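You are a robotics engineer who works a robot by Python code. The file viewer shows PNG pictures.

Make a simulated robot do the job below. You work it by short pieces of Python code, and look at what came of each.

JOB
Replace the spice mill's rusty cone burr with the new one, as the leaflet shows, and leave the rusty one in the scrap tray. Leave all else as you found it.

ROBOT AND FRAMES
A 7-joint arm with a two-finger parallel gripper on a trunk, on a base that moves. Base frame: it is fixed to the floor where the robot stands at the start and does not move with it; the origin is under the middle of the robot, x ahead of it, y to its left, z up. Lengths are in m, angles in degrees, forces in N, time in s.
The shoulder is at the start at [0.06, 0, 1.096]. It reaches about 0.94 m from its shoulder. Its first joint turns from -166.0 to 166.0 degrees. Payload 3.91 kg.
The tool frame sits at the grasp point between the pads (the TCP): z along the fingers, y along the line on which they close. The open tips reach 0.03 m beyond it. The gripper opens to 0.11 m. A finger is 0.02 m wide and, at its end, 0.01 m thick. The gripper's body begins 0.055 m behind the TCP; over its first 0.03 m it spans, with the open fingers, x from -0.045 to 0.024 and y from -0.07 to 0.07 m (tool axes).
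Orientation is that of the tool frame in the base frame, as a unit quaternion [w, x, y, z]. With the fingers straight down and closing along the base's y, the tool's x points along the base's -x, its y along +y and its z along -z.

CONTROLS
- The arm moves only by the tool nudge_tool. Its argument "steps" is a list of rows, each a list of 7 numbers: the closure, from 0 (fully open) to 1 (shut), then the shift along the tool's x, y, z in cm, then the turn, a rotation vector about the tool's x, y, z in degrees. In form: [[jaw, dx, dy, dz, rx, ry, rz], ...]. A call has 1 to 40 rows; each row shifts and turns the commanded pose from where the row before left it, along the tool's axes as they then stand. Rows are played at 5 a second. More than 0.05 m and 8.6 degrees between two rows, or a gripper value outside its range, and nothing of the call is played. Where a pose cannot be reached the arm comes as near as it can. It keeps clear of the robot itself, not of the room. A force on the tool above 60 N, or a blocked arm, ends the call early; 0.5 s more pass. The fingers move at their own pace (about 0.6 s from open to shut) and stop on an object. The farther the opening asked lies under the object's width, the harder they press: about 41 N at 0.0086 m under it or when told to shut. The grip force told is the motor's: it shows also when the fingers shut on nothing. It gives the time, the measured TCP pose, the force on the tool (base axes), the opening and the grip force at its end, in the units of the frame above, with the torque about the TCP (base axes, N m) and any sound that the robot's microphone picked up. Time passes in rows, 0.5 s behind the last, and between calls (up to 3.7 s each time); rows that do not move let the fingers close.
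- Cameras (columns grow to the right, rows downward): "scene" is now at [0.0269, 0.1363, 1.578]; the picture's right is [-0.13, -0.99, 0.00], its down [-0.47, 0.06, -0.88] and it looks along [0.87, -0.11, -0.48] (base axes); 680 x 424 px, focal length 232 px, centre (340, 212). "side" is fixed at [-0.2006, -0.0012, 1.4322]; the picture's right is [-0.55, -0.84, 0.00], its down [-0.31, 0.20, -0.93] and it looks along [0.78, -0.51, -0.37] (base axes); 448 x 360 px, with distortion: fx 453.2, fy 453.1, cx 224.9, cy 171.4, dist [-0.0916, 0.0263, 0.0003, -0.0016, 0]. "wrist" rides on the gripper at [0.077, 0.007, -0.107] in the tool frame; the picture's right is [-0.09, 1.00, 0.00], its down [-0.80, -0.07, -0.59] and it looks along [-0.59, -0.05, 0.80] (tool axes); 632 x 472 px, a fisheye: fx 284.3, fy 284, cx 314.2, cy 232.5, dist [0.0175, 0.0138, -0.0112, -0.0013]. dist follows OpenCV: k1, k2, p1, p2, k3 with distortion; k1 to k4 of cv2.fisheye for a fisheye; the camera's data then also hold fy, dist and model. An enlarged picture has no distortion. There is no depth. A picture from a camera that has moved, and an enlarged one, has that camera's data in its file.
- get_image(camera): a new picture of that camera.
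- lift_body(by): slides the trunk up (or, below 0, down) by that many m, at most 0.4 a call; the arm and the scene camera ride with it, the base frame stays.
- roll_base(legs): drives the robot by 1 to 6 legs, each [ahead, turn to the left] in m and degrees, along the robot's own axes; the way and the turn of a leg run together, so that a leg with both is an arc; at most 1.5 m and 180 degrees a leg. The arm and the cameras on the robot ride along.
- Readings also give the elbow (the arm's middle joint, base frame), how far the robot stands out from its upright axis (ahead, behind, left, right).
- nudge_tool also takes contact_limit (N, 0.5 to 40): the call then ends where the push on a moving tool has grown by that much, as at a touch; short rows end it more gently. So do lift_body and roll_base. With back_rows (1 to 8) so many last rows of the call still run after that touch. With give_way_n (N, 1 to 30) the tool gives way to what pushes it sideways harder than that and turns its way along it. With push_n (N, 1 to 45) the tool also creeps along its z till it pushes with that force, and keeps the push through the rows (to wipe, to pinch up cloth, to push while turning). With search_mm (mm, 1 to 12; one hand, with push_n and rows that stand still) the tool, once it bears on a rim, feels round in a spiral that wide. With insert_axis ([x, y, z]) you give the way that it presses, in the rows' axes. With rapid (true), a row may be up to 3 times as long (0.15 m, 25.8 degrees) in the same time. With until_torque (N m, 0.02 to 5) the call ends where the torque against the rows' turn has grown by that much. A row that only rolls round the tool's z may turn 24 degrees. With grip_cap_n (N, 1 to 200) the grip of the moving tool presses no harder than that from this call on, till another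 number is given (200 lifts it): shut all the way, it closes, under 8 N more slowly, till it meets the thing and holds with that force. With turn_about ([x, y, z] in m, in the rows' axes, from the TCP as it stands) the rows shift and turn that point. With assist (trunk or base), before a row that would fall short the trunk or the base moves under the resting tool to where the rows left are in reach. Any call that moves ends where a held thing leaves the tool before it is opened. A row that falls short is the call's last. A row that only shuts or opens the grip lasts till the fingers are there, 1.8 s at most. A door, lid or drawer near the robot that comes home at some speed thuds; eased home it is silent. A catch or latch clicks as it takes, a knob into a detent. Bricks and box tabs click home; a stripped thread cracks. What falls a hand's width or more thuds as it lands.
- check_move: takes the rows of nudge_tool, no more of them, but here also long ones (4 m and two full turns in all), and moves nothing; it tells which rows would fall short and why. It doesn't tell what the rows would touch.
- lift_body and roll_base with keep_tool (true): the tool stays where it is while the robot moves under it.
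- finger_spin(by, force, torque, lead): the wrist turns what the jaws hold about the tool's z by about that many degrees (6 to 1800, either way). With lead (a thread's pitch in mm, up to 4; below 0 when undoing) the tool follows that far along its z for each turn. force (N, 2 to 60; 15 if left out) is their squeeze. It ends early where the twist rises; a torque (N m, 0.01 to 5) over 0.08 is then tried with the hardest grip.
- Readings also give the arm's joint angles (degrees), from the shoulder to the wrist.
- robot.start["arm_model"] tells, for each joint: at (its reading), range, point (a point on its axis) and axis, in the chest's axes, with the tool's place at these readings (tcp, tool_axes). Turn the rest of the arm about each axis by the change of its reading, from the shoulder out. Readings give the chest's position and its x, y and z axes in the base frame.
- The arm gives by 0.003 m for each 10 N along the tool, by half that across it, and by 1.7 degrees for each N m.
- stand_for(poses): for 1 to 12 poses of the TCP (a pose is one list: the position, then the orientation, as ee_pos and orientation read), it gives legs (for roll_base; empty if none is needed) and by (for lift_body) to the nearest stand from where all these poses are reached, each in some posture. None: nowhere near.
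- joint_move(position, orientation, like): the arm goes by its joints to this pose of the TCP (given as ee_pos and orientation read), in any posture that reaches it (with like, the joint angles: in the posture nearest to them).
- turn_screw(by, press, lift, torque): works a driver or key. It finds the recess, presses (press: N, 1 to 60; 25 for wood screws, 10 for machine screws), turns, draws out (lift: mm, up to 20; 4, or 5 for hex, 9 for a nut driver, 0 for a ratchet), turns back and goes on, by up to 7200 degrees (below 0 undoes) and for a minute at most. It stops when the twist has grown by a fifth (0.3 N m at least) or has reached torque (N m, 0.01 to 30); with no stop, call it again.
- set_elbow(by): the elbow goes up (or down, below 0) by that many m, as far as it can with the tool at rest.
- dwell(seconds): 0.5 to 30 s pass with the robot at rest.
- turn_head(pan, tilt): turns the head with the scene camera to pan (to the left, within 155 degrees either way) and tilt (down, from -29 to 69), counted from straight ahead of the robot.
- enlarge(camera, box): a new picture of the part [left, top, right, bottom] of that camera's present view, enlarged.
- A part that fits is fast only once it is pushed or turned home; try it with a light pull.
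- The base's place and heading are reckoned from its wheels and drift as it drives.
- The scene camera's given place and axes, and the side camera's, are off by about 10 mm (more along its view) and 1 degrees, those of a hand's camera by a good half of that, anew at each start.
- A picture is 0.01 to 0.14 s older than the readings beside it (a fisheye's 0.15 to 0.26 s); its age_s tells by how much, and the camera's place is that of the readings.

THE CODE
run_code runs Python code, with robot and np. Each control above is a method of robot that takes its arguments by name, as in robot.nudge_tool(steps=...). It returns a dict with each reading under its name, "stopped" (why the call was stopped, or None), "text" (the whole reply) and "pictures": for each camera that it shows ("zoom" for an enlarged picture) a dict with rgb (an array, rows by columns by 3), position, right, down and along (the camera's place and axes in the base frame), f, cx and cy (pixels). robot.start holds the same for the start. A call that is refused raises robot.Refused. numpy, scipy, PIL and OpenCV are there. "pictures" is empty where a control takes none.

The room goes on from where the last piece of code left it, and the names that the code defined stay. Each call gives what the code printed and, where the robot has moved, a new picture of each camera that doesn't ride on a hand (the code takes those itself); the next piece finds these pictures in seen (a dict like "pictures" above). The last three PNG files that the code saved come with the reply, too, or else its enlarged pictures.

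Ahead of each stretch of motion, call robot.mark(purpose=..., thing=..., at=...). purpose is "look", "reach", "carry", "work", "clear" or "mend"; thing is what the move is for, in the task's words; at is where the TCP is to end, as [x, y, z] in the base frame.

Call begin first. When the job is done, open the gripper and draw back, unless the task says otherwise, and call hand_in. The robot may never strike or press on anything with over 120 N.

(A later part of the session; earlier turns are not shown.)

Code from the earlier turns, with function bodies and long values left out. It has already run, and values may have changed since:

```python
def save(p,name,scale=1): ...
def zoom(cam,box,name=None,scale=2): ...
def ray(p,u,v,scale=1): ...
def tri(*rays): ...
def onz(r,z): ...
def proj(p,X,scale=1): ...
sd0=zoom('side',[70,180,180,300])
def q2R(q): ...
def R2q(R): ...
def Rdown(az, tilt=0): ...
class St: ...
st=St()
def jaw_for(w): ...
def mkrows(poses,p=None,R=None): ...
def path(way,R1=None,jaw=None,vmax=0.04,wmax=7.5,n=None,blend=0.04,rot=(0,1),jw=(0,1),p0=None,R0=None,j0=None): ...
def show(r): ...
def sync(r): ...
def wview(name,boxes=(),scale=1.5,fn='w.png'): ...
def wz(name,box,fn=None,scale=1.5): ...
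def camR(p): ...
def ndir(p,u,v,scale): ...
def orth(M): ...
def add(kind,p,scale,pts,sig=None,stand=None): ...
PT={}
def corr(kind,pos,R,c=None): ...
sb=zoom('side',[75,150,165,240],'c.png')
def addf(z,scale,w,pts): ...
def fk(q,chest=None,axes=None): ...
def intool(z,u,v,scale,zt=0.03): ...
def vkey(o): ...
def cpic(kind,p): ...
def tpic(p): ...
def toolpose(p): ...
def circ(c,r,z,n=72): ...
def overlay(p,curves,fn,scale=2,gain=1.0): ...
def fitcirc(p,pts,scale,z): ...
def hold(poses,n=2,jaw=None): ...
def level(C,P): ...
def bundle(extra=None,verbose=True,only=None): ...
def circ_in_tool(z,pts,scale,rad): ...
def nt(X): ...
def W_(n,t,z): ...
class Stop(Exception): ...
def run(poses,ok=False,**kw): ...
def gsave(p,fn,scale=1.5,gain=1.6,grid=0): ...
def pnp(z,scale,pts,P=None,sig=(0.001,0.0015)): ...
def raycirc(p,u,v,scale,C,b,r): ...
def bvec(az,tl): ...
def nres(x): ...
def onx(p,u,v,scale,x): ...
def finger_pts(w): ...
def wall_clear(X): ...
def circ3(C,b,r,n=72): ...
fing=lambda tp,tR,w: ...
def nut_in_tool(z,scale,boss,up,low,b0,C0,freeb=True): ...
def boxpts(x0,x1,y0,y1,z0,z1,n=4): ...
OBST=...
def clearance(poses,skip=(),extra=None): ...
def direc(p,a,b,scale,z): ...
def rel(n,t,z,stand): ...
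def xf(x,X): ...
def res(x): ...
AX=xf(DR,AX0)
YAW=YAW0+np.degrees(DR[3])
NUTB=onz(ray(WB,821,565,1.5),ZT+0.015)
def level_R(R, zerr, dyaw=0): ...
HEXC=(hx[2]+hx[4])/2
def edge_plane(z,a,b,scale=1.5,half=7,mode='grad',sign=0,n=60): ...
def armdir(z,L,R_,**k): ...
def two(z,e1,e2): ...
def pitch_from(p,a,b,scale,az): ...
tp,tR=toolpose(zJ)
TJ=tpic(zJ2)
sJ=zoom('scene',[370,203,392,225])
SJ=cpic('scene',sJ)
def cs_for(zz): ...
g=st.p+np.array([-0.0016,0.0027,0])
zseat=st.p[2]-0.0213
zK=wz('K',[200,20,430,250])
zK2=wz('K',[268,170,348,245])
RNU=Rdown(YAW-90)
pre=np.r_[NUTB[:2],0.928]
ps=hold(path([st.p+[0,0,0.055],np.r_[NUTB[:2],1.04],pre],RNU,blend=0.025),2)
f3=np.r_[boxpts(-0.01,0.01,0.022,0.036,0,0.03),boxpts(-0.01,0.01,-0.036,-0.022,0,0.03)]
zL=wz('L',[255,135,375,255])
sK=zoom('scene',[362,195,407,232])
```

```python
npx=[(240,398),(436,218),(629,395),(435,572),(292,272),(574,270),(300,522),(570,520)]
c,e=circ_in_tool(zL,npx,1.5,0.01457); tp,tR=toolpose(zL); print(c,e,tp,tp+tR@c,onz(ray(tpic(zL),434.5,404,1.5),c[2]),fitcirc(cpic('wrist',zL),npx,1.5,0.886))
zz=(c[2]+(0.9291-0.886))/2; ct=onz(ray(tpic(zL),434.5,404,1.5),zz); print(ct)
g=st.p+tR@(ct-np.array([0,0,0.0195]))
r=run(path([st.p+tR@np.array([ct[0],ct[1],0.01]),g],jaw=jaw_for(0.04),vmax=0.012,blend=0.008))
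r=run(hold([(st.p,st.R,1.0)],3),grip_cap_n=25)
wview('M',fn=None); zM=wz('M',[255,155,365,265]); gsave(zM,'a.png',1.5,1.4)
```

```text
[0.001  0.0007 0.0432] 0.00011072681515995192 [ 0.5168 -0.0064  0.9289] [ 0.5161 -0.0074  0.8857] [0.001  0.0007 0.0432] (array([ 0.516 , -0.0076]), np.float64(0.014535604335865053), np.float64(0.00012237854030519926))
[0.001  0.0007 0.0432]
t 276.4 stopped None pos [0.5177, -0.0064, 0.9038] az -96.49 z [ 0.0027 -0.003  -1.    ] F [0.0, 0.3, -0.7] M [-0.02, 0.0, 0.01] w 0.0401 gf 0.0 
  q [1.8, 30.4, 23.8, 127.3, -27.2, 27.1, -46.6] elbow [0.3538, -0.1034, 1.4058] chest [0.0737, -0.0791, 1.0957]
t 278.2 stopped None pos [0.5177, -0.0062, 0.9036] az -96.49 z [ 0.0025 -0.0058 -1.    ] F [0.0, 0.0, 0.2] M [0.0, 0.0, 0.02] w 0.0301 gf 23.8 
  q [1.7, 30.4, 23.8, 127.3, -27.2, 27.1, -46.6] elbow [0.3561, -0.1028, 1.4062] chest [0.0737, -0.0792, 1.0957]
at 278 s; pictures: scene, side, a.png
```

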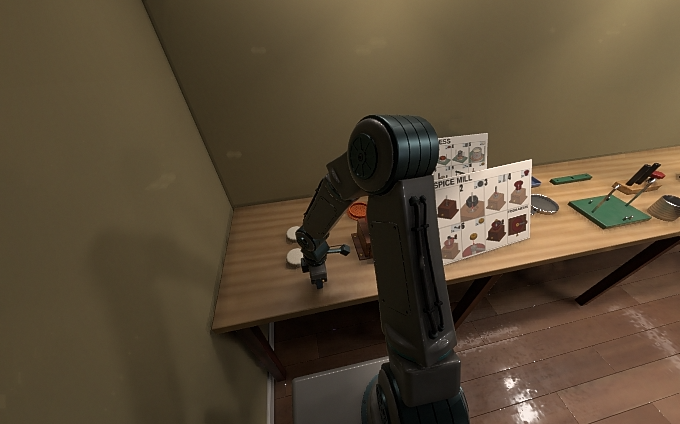

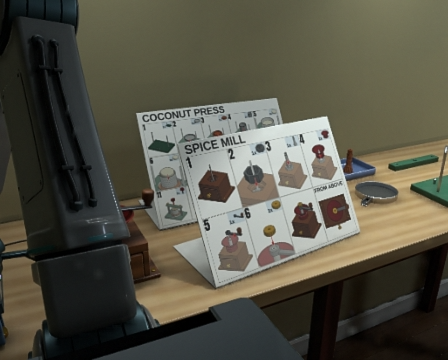

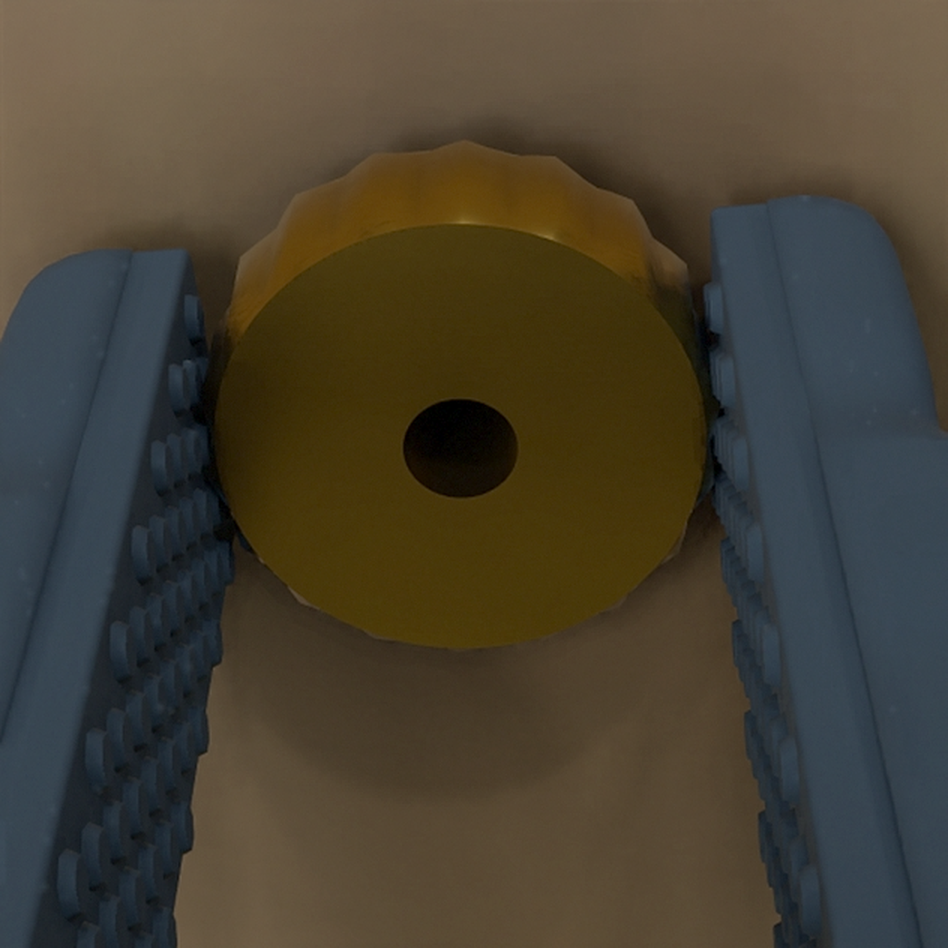

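```python
cM,e=circ_in_tool(zM,[(216,432),(460,223),(705,435),(462,649),(280,285),(640,285),(295,595),(625,595)],1.5,0.01457); print(cM,e,onz(ray(tpic(zM),460.5,448.5,1.5),cM[2]))
NBOT=cM+np.array([0,0,0.015]); pre=np.r_[PT['tip'][:2],1.0364+0.007]-RNU@NBOT
ps=hold(path([np.r_[st.p[:2],1.10],np.r_[pre[:2],1.105],pre],RNU,blend=0.025,vmax=0.035),2)
print(pre,len(ps),clearance(ps),clearance(ps,extra=boxpts(-0.015,0.015,-0.03,0.03,0,0.035),skip=['table']))
robot.mark(purpose='carry',thing='brass nut',at=list(pre-[0,0,0.012]))
r=run(ps)
wview('N',fn=None); zN=wz('N',[200,20,430,250]); gsave(zN,'b.png',1.5,1.5)
sN=zoom('scene',[370,200,392,222]); gsave(sN,'a.png',2,1.6)
```

```text
[0.0014 0.0001 0.0184] 0.00021642769554385856 [0.0014 0.0001 0.0184]
[ 0.6097 -0.2505  1.0768] 19 {} {'hopper': (0.038, 18), 'spindle': (0.005, 16)}
t 282.1 stopped None pos [0.6094, -0.2501, 1.0774] az -96.49 z [ 0.0025 -0.0058 -1.    ] F [-0.9, -0.1, -1.4] M [0.02, 0.02, 0.0] w 0.0301 gf 23.2 
  q [32.4, 25.2, 26.5, 97.6, -13.0, 60.1, -91.8] elbow [0.2916, -0.195, 1.4264] chest [0.0737, -0.0779, 1.0949]
at 282 s; pictures: scene, side, b.png, a.png
```

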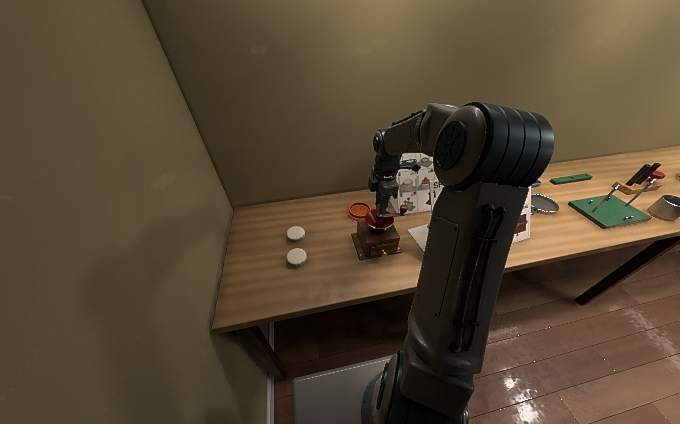

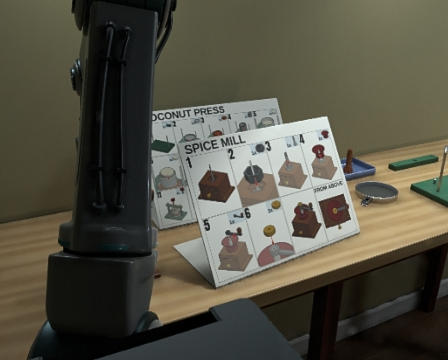

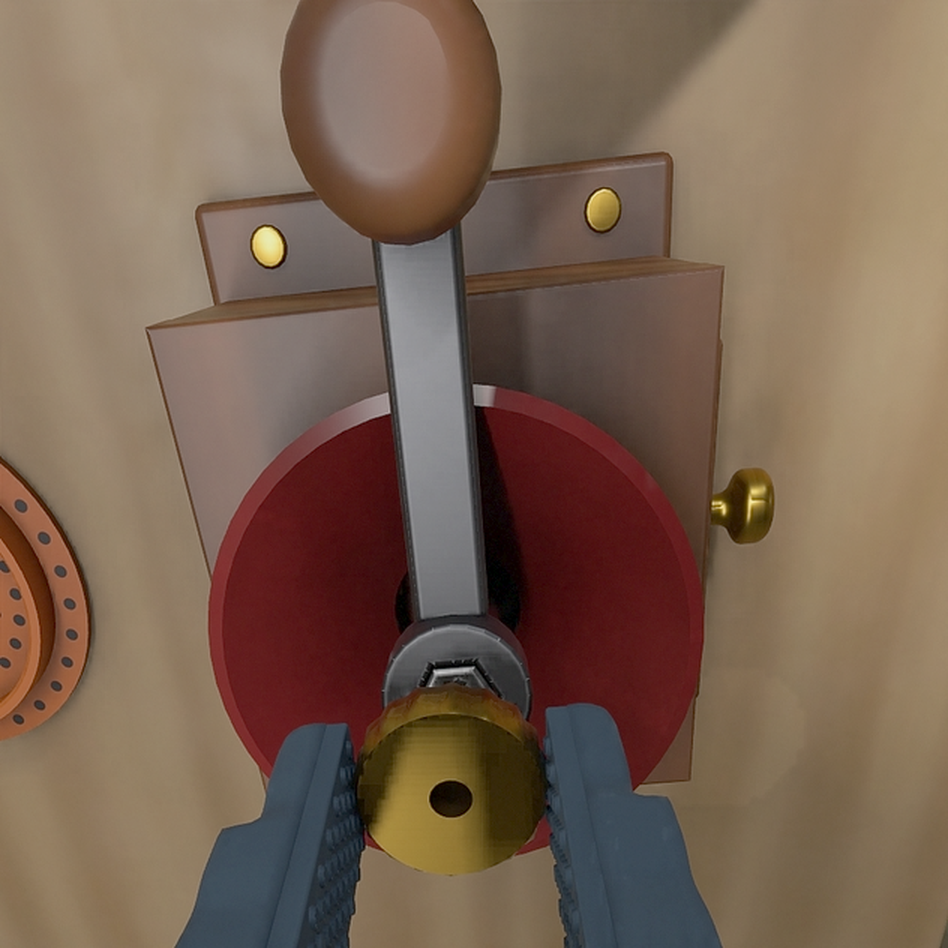

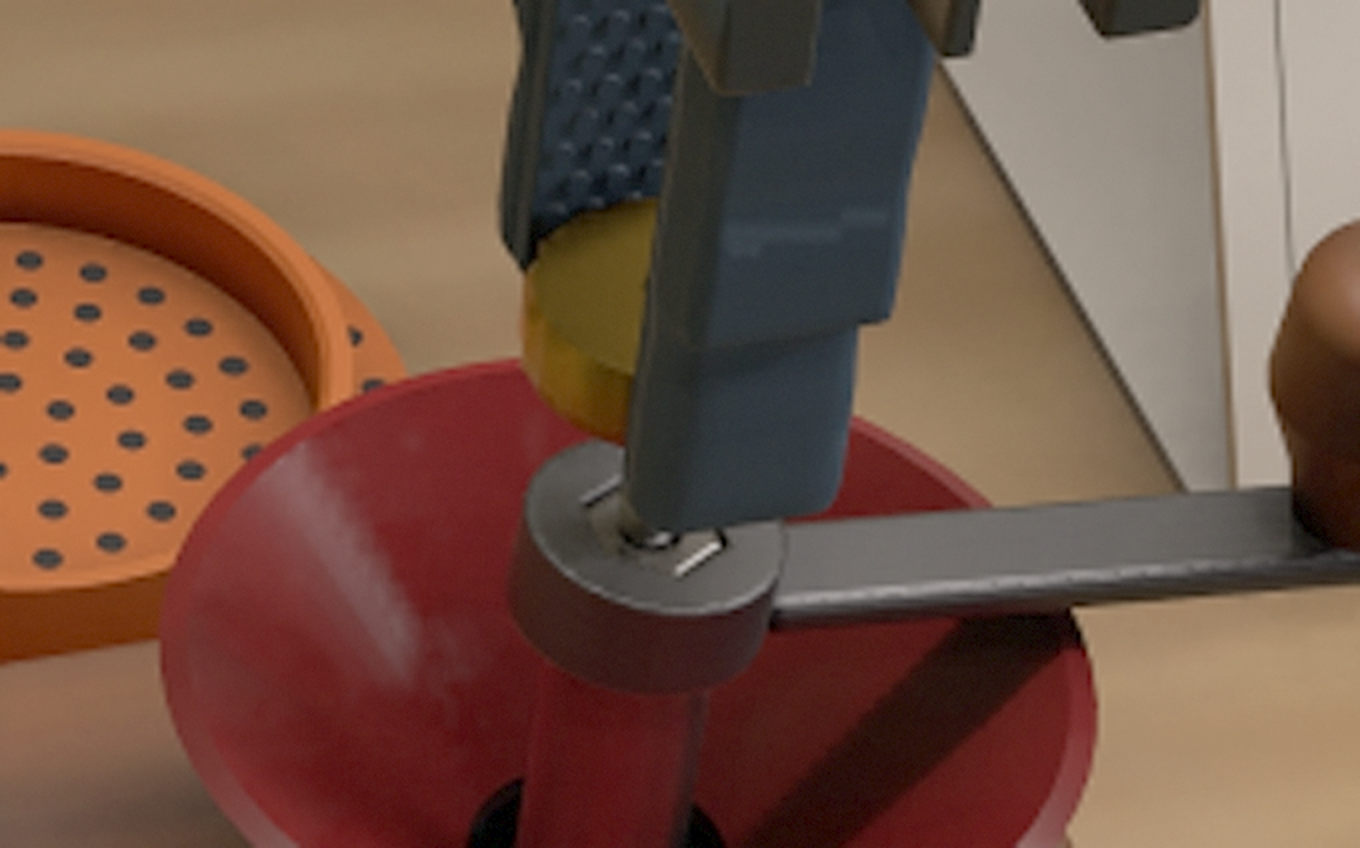

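```python
pnp(zN,1.5,dict(screwBR=(268.5,246.5),screwFR=(603,209.5),BRtop=(146,328),FRtop=(725,265),FLtop=(691,779)),sig=(0.0015,0.002))
tp,tR=toolpose(zN); print('tool',tp,'cmd',st.p,tR[:,2])
print('hole in tool',onz(ray(tpic(zN),451,799,1.5),cM[2]),'boss bottom vs tip',tp+tR@NBOT-PT['tip'])
print('hopper rim',fitcirc(cpic('wrist',zN),[(208,635),(704,625),(290,442),(620,435),(240,750),(680,730)],1.5,1.0035),AX)
w=tp+tR@cM
overlay(cpic('scene',sN),[circ(w,0.0146,w[2],100),circ(w,0.015,w[2]-0.01,100),circ(AX,0.0145,0.9738),circ(AX,0.0504,1.0035,200),circ(AX,0.003,1.0246,30)],'a.png',2,1.8)
```

```text
pnp [ 0.26 -1.37 -0.09] [ 0.09 -0.03  0.11] res [0.6 0.6 0.3 0.9 0.2]
tool [ 0.6104 -0.2506  1.0769] cmd [ 0.6097 -0.2505  1.0768] [ 0.0004 -0.0043 -1.    ]
hole in tool [0.0014 0.0001 0.0184] boss bottom vs tip [ 0.0007 -0.0002  0.0072]
hopper rim (array([ 0.6098, -0.2516]), np.float64(0.05071818639749203), np.float64(0.0007440097113324898)) [ 0.6094 -0.2518  1.0396]
at 282 s; pictures: a.png
```

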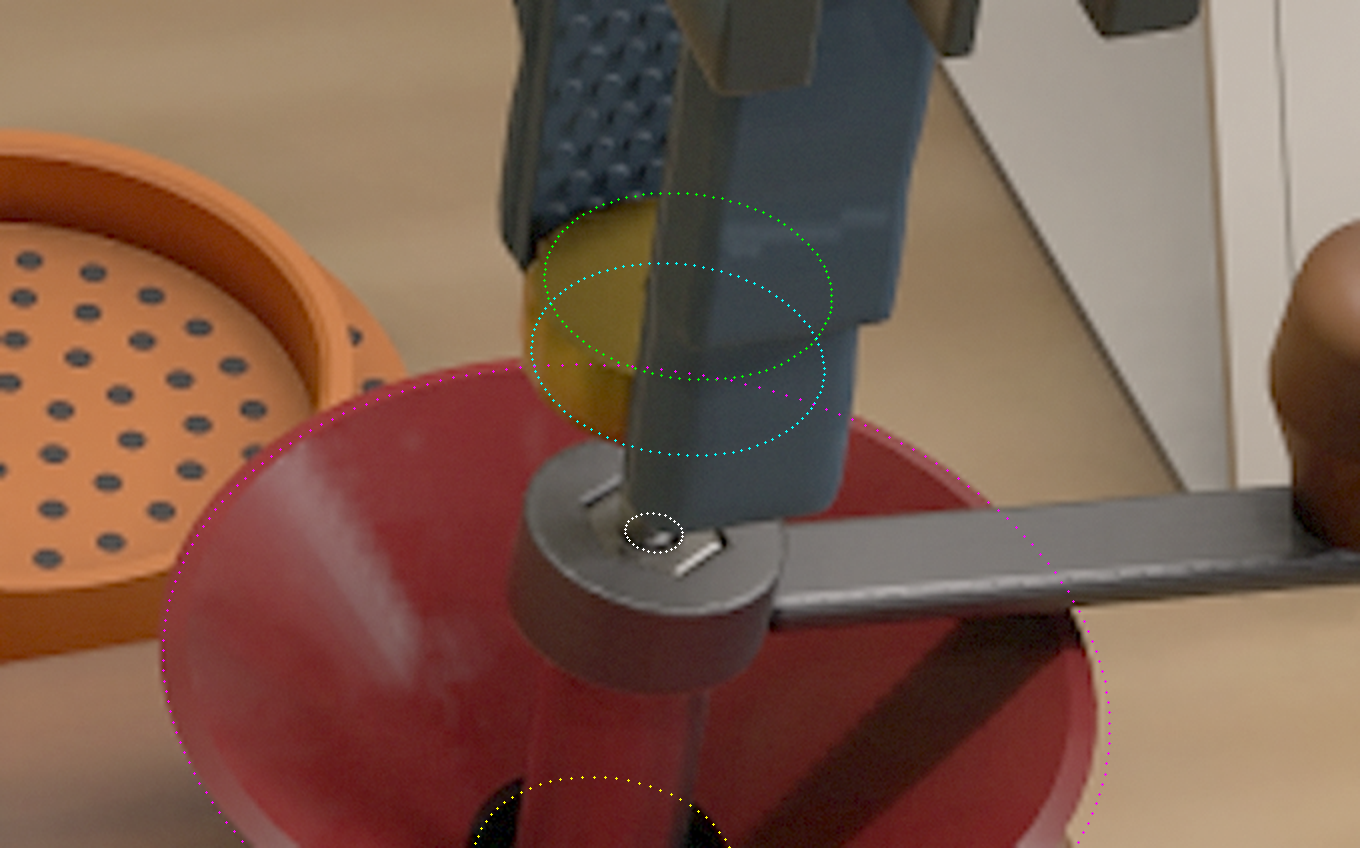

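```python
g=st.p+np.array([-0.0007,-0.0002,0]); z0=st.p[2]
r=run([(g-[0,0,z_],st.R,1.0) for z_ in(0.002,0.005,0.007,0.009,0.011,0.0125,0.014,0.0155,0.017,0.0185,0.02)],contact_limit=3.5,ok=True)
print('sank',z0-r['ee_pos'][2])
wview('O',fn=None); zO=wz('O',[200,20,430,250]); gsave(zO,'b.png',1.5,1.5)
sN=zoom('scene',[370,200,392,222]); gsave(sN,'a.png',2,1.6)
```

```text
["joints allow a turn about the tool's z of: [320.0, -120.0]", "stopped in row 9: the force on the tool changed by as much as was asked; the commanded pose now lies on the row's line, as far along as the tool got"]
t 284.3 stopped stopped in row 9: the force on the tool changed by as much as was asked; the commanded pose now lies on the row's line, as far along as the tool got pos [0.6097, -0.2518, 1.0646] az -96.49 z [ 0.0053 -0.006  -1.    ] F [2.0, 0.0, 0.2] M [0.04, 0.0, -0.01] w 0.03 gf 23.6 
  q [32.3, 25.9, 26.2, 99.0, -13.3, 57.8, -91.6] elbow [0.2972, -0.1962, 1.4252] chest [0.074, -0.078, 1.0949]
sank 0.012151711431478418
at 284 s; pictures: scene, side, b.png, a.png
```

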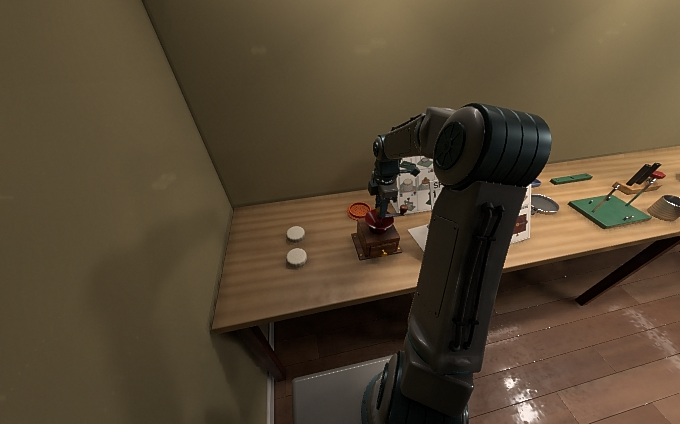

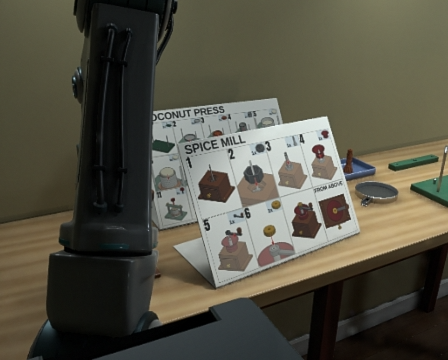

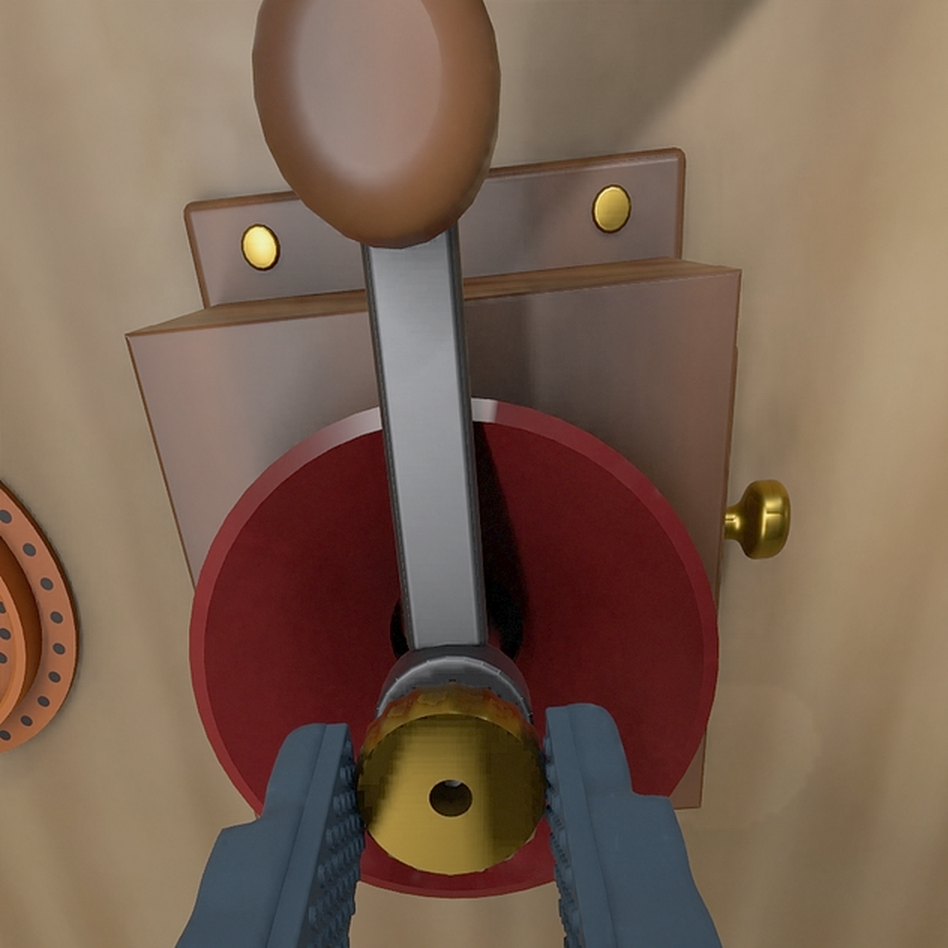

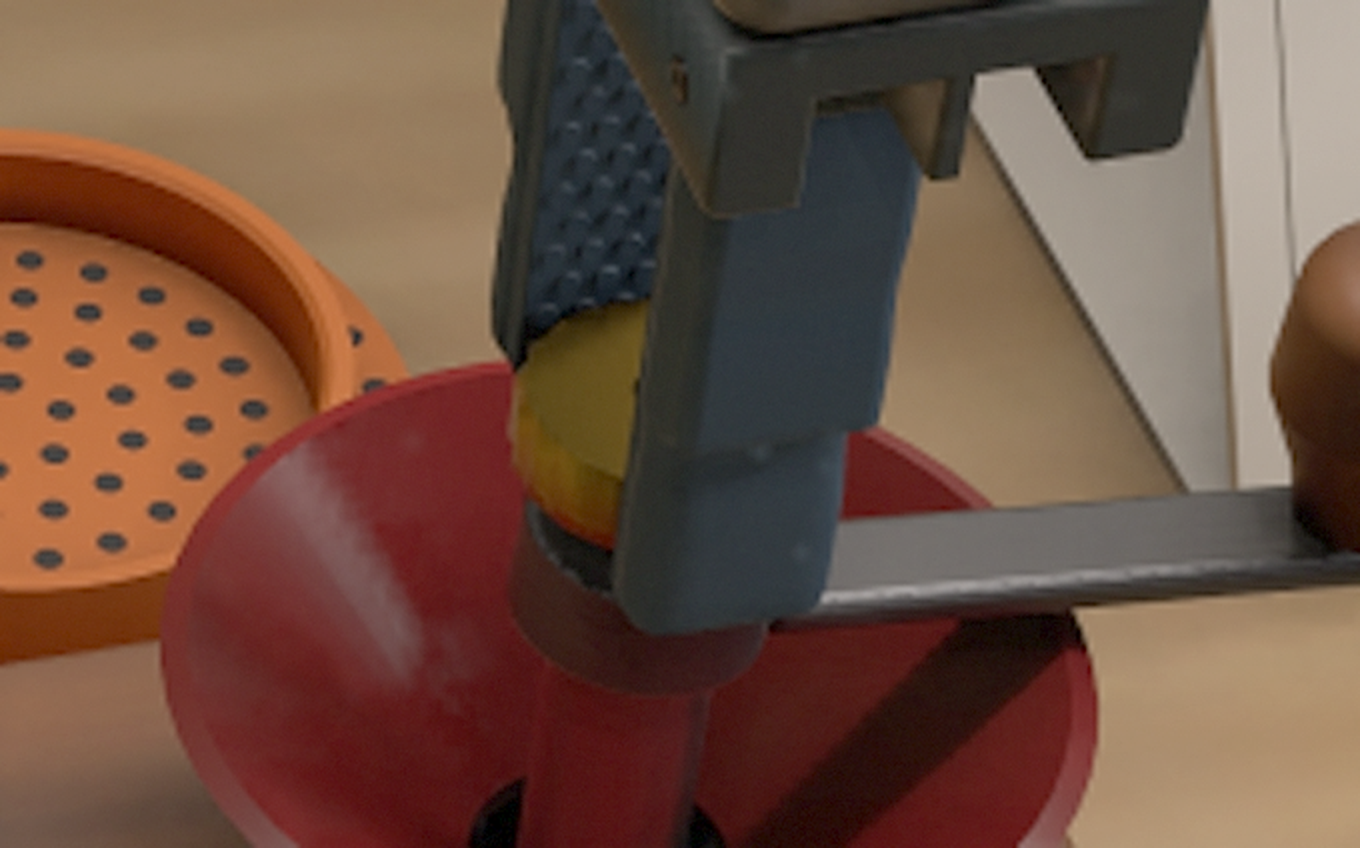

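```python
pnp(zO,1.5,dict(screwBR=(260.5,246.5),screwFR=(611.5,208.5),BRtop=(125,334),FRtop=(742,268),FLtop=(701,807)),sig=(0.0015,0.002))
tp,tR=toolpose(zO); print('tool',tp,'cmd',st.p,tR[:,2],'nut top',tp+tR@cM,'axis in tool',tR.T@(np.r_[PT['tip'][:2],(tp+tR@cM)[2]]-tp))
def spinrows(total,n,jaw=1.0,lead=0.0):
    k=np.arange(n)+0.5; v=np.minimum(1,np.minimum(k,n-k)/2); v=v/v.sum()*total
    return [[jaw,0,0,lead*a/3600,0,0,float(a)] for a in v]
rows=spinrows(290,16); print(max(r_[6] for r_ in rows))
print(robot.check_move(steps=rows)['text'])
```

```text
pnp [ 0.58 -1.44  1.17] [ 0.11 -0.02 -0.01] res [0.5 0.7 0.2 1.1 0.9]
tool [ 0.6096 -0.2507  1.0626] cmd [ 0.6097 -0.2518  1.0646] [ 0.0058 -0.0035 -1.    ] nut top [ 0.6095 -0.2521  1.0443] axis in tool [0.0012 0.0001 0.0184]
20.71428571428571
every row is in reach
at 284 s; pictures: scene, side
```

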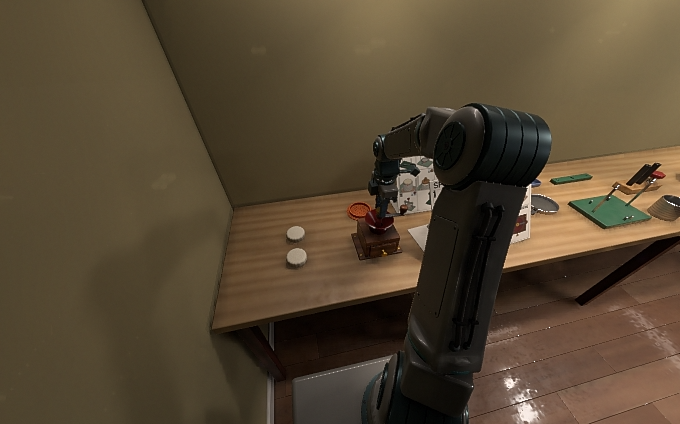

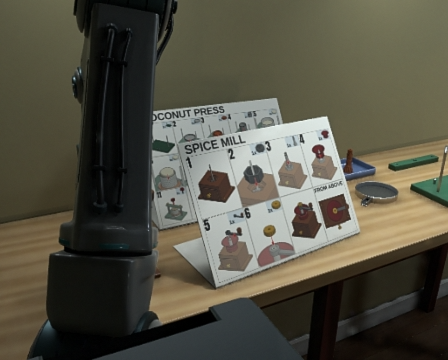

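```python
robot.mark(purpose='work',thing='brass nut (screw on)',at=[st.p[0],st.p[1],1.058])
try:
    r=robot.nudge_tool(steps=rows,push_n=4,turn_about=[0.0012,0.0,0.0184],until_torque=0.25)
except robot.Refused as e:
    print('refused',e); r=None
if r:
    print(r['text']); sync(r)
    wview('P',fn=None); zP=wz('P',[180,20,450,290]); gsave(zP,'b.png',1.5,1.5)
```

```text
t: 288.1
ee_pos: [0.6095, -0.2509, 1.0622]
orientation: [0.001, 0.974, -0.228, 0.004]
contact_force: [5.4, 2.0, 2.0]
moment: [-0.03, -0.07, 0.03]
gripper_width: 0.03
gripper_force: 23.7
joint angles: [-15.1, 28.0, -36.6, 99.2, 19.1, 58.6, 171.5]
elbow: [0.339, -0.078, 1.4184]
joints allow a turn about the tool's z of: [30.0, -360.0]
trunk travel left (down, up): [-0.54, 0.07]
robot x, y, heading: [0.072, -0.0798, -6.8]
stands out: [0.65, 0.254, 0.258, 0.258]
chest position: [0.0742, -0.0776, 1.095]
chest axes: [[0.9931, -0.1174, -0.0005], [0.1174, 0.9931, -0.0004], [0.0005, 0.0003, 1.0]]
head pan, tilt: [-11.9, 41.9]
at 288 s; pictures: scene, side, b.png
```

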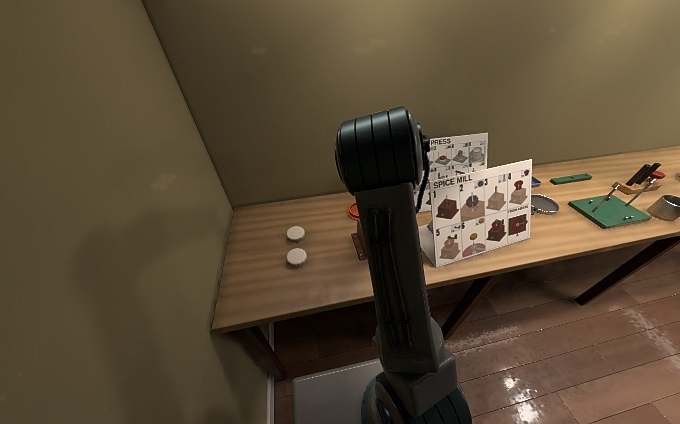

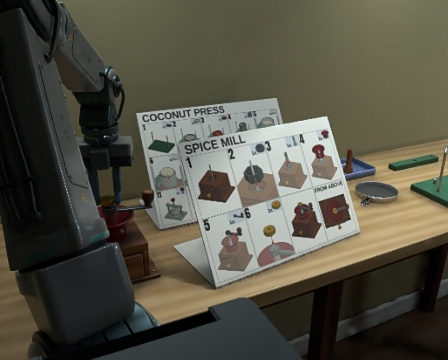

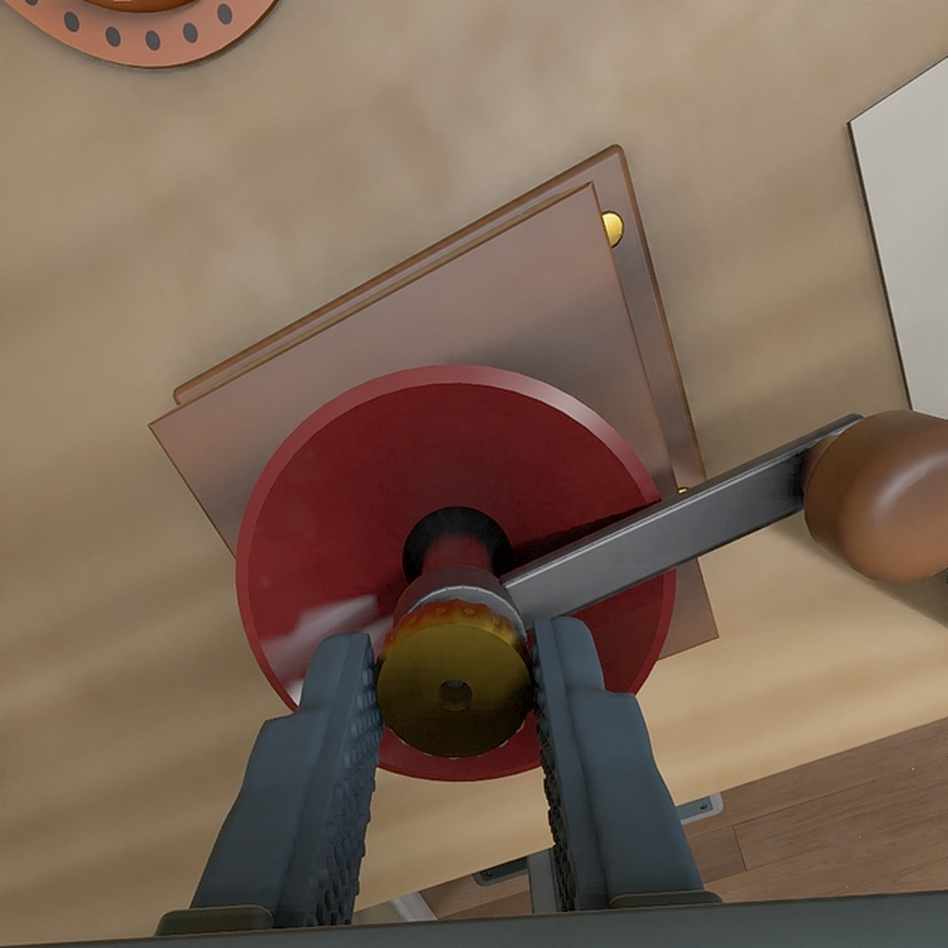

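```python
pnp(zP,1.5,dict(BLtop=(148,426),BRtop=(594,181),FRtop=(719,637)),sig=(0.0015,0.002))
tp,tR=toolpose(zP); hole=onz(ray(tpic(zP),455,695,1.5),cM[2]); print('tool',tp,'cmd',st.p,tR[:,2],'hole in tool',hole,'nut top',tp+tR@hole)
sP=zoom('side',[92,185,132,220]); SP=cpic('side',sP)
overlay(SP,[circ(AX,0.015,1.0443,60),circ(AX,0.015,1.0343,60),circ(AX,0.014,1.0246,60),circ(AX,0.0504,1.0035,150)],'a.png',2.5,1.7)
```

```text
pnp [ 0.1  -1.22  0.73] [-0.01  0.23 -0.28] res [1.3 2.2 1.9]
tool [ 0.609  -0.2514  1.0615] cmd [ 0.6095 -0.2509  1.0622] [ 0.0053 -0.001  -1.    ] hole in tool [0.0016 0.0002 0.0184] nut top [ 0.6104 -0.2523  1.0432]
at 288 s; pictures: a.png
```

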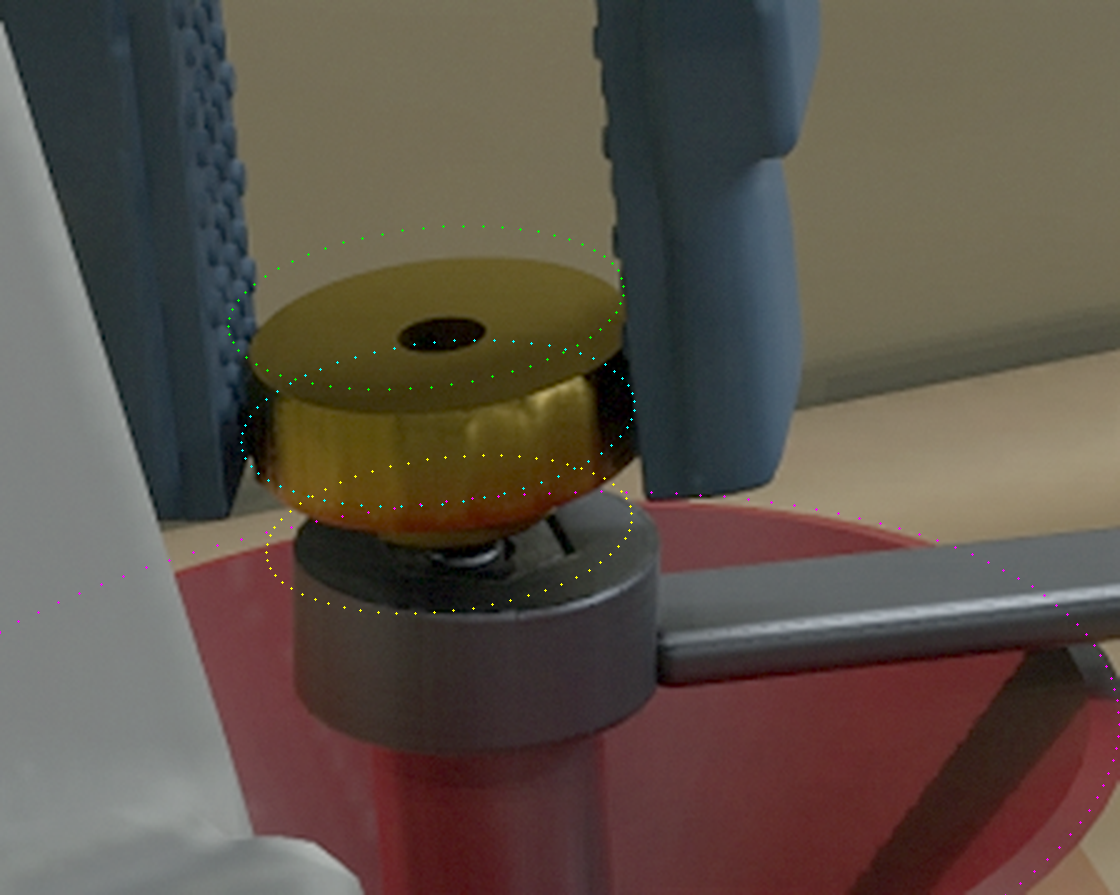

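```python
JO=jaw_for(0.040)
back=[[JO,0,0,0,0,0,0],[JO,0.20,0.03,-0.05,0,0,0]]+spinrows(-290,15,JO)+[[JO,0,0,0,0,0,0]]
r=robot.nudge_tool(steps=back); sync(r); st.jaw=JO; show(r)
wview('Q',fn=None); zQ=wz('Q',[200,20,430,250]); gsave(zQ,'b.png',1.5,1.5); zQ2=wz('Q',[255,155,365,265]); gsave(zQ2,'a.png',1.5,1.4)
```

```text
t 292.4 stopped None pos [0.6081, -0.2522, 1.062] az -96.49 z [ 0.0027 -0.003  -1.    ] F [-0.4, 0.0, 1.0] M [0.0, 0.01, 0.03] w 0.0401 gf 0.0 
  q [27.7, 25.3, 19.9, 99.0, -10.1, 57.2, -94.4] elbow [0.2995, -0.1837, 1.4223] chest [0.0736, -0.078, 1.0949]
at 292 s; pictures: scene, side, b.png, a.png
```

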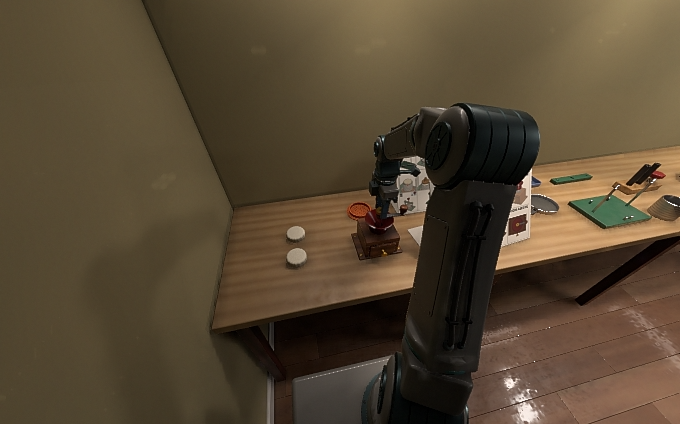

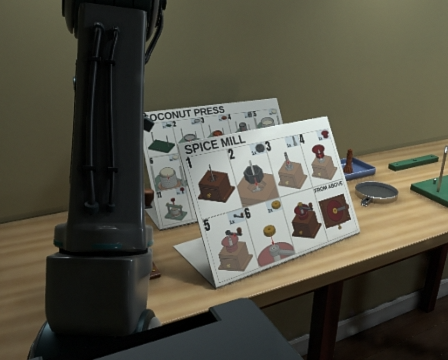

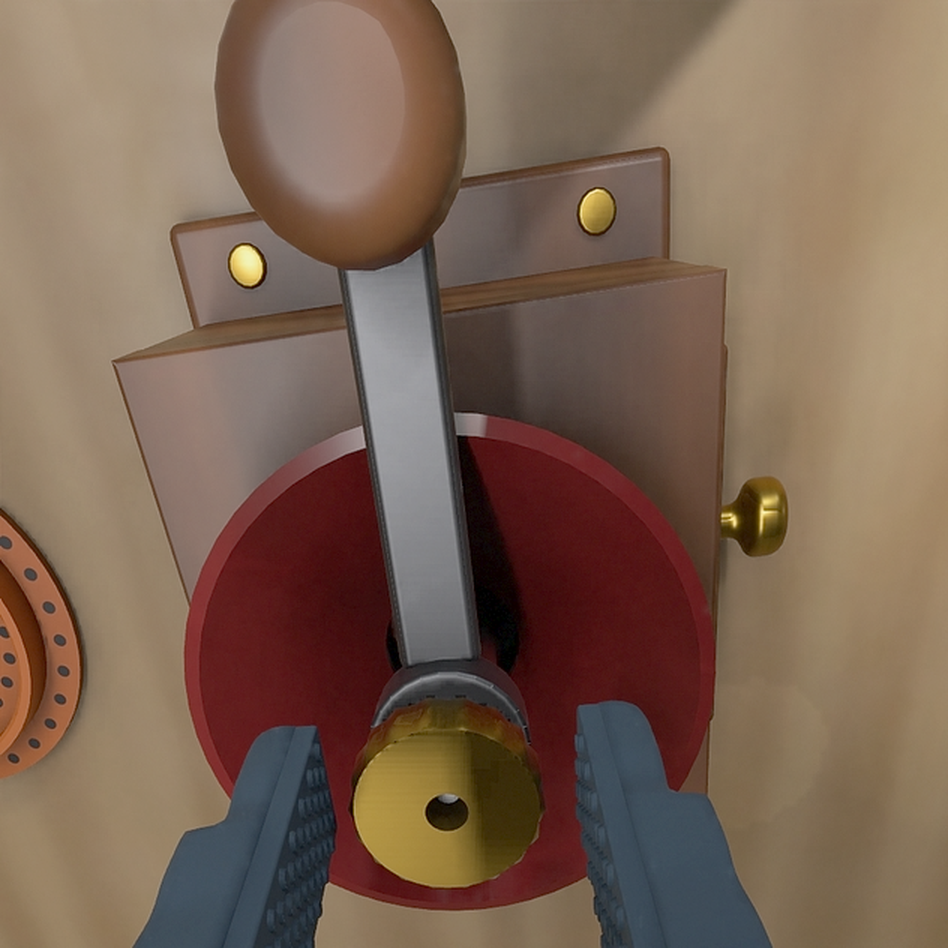

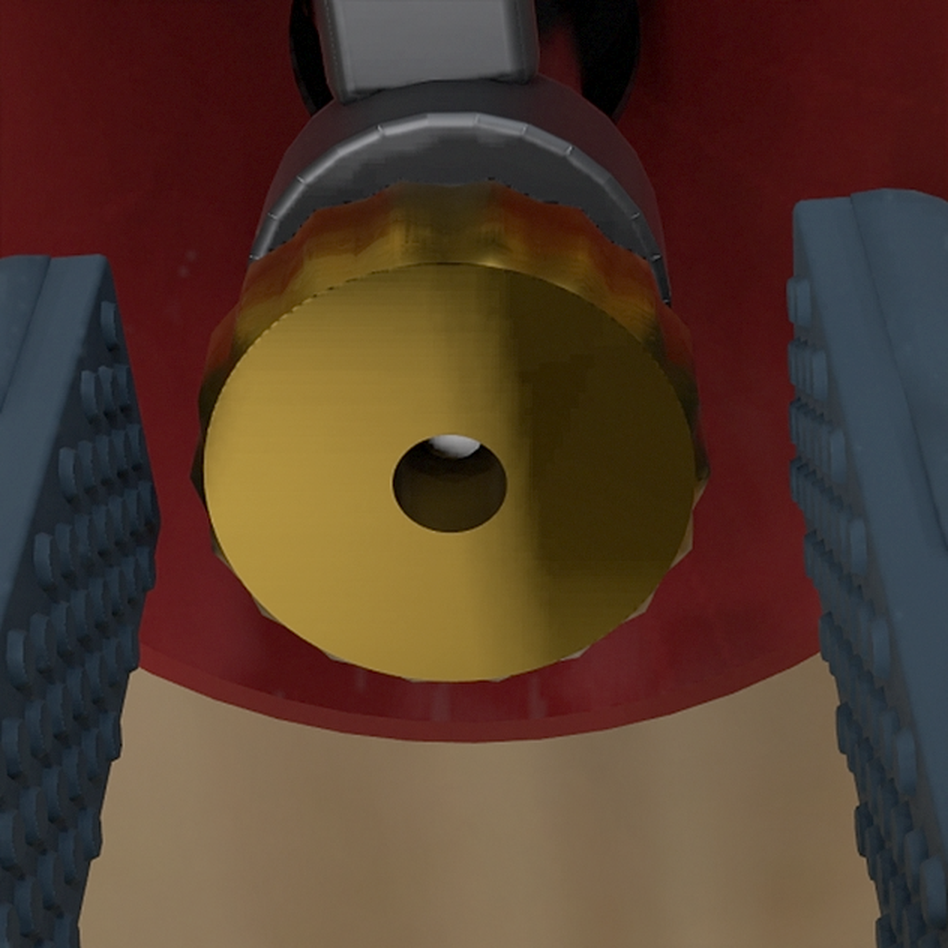

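```python
cQ,e=circ_in_tool(zQ2,[(204,468),(450,263),(695,470),(453,682),(268,325),(630,323),(285,630),(615,628)],1.5,0.01457); print(cQ,e)
def stroke(total,n,first=None,tq=0.15):
    rows=[[1.0]+(list(first) if first is not None else [0,0,0])+[0,0,0]]+[[1.0,0,0,0,0,0,0]]*2
    r=robot.nudge_tool(steps=rows); show(r)
    assert 0.027<r['gripper_width']<0.033
    r=robot.nudge_tool(steps=spinrows(total,n),push_n=2,until_torque=tq); sync(r); show(r); print([l for l in r['text'].split('\n') if 'heard' in l or 'stopped' in l]); return r
def goback(total,n):
    r=robot.nudge_tool(steps=[[JO,0,0,0,0,0,0]]*2+spinrows(-total,n,JO)); sync(r); show(r); return r
r=stroke(290,16,first=[cQ[0]*100*0.8,cQ[1]*100,0])
if not r['stopped']:
    goback(290,15); r=stroke(290,16)
sP=zoom('side',[92,185,132,220]); SP=cpic('side',sP)
overlay(SP,[circ(AX,0.015,1.0396,60),circ(AX,0.015,1.0296,60),circ(AX,0.014,1.0246,60),circ(AX,0.0504,1.0035,150)],'a.png',2.5,1.7)
```

```text
[-0.0003 -0.0007  0.0172] 0.0002597981402481537
t 293.6 stopped None pos [0.61, -0.2515, 1.0608] az -96.49 z [ 0.0012 -0.0043 -1.    ] F [-0.8, -0.2, -0.6] M [-0.02, -0.04, -0.02] w 0.0303 gf 23.5 
  q [27.7, 25.4, 19.8, 98.8, -10.2, 57.3, -94.4] elbow [0.3003, -0.1841, 1.4228] chest [0.0737, -0.0779, 1.0949]
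t 297.3 stopped None pos [0.6112, -0.2523, 1.0606] az -26.49 z [ 0.0058 -0.0014 -1.    ] F [3.2, 1.1, -0.3] M [0.06, -0.06, 0.03] w 0.0302 gf 22.8 
  q [-18.8, 30.0, -42.2, 98.9, 23.0, 59.7, 168.4] elbow [0.3472, -0.0687, 1.4123] chest [0.074, -0.0778, 1.0949]
[]
t 301.4 stopped None pos [0.6086, -0.2528, 1.0597] az -96.32 z [-0.0028  0.0002 -1.    ] F [-1.4, 0.7, 0.2] M [-0.02, -0.01, -0.03] w 0.0399 gf 0.2 
  q [26.9, 25.5, 18.8, 98.9, -9.5, 57.3, -95.1] elbow [0.3048, -0.1851, 1.4238] chest [0.0737, -0.078, 1.0949]
t 302.5 stopped None pos [0.6096, -0.2536, 1.0582] az -96.32 z [-0.0015 -0.0013 -1.    ] F [2.4, -0.2, 0.3] M [-0.01, -0.02, 0.03] w 0.0294 gf 23.0 
  q [26.9, 25.5, 18.8, 98.9, -9.5, 57.2, -95.2] elbow [0.3048, -0.1851, 1.4238] chest [0.074, -0.078, 1.0949]
t 306.3 stopped None pos [0.6106, -0.2524, 1.0583] az -26.71 z [ 0.0073 -0.0038 -1.    ] F [4.2, -0.2, -0.6] M [-0.1, -0.17, 0.05] w 0.0294 gf 23.9 
  q [-19.6, 30.4, -43.4, 99.1, 23.9, 59.6, 167.9] elbow [0.3493, -0.0632, 1.4105] chest [0.0742, -0.0779, 1.0949]
[]
at 306 s; pictures: scene, side, a.png
```

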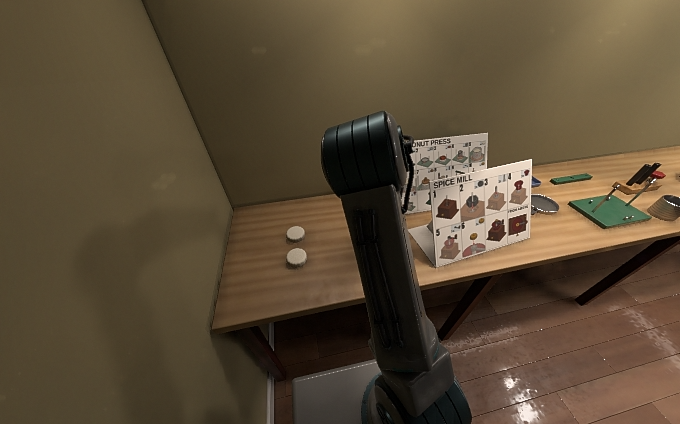

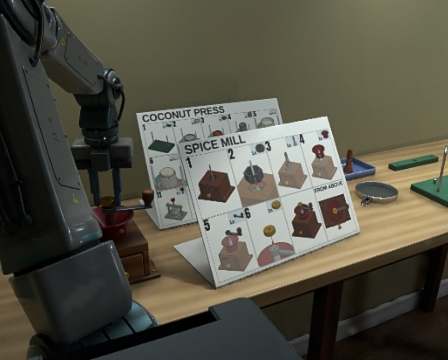

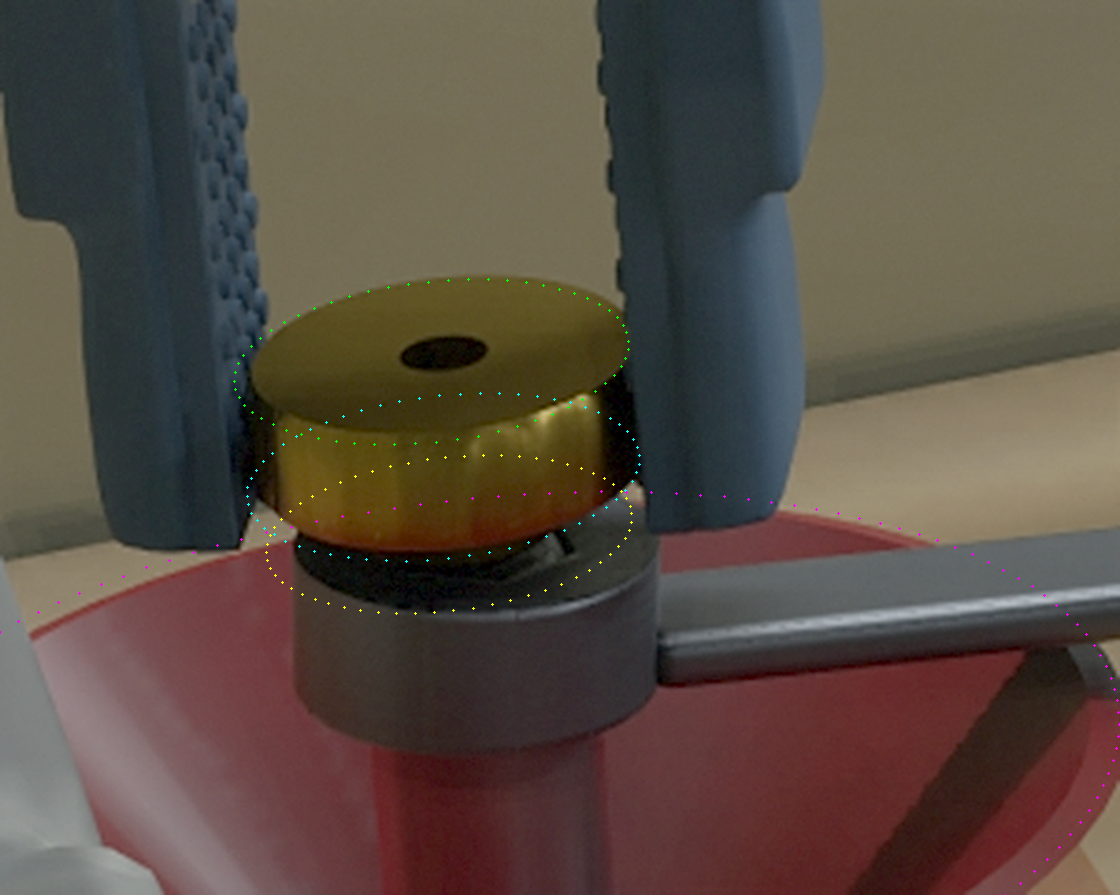

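```python
def nut_above_start(sp,uv,scale=2.5):
    out=[]
    for p0,uv0,s0 in[(sb,(350,394),2),(sd0,(347,116),2)]:
        o,d=ray(p0,*uv0,s0); X=o+d*0.93; a=proj(sp,X,scale); b=proj(sp,X+[0,0,0.001],scale); out.append((np.round(a,1),round(float((np.array(uv)-a)@(b-a)/((b-a)@(b-a))),2)))
    return out
print(nut_above_start(sP,(444,353)))
```

```text
[(array([443. , 372.3]), 1.64), (array([437.1, 372.2]), 1.57)]
at 306 s; pictures: none, as the robot has not moved
```

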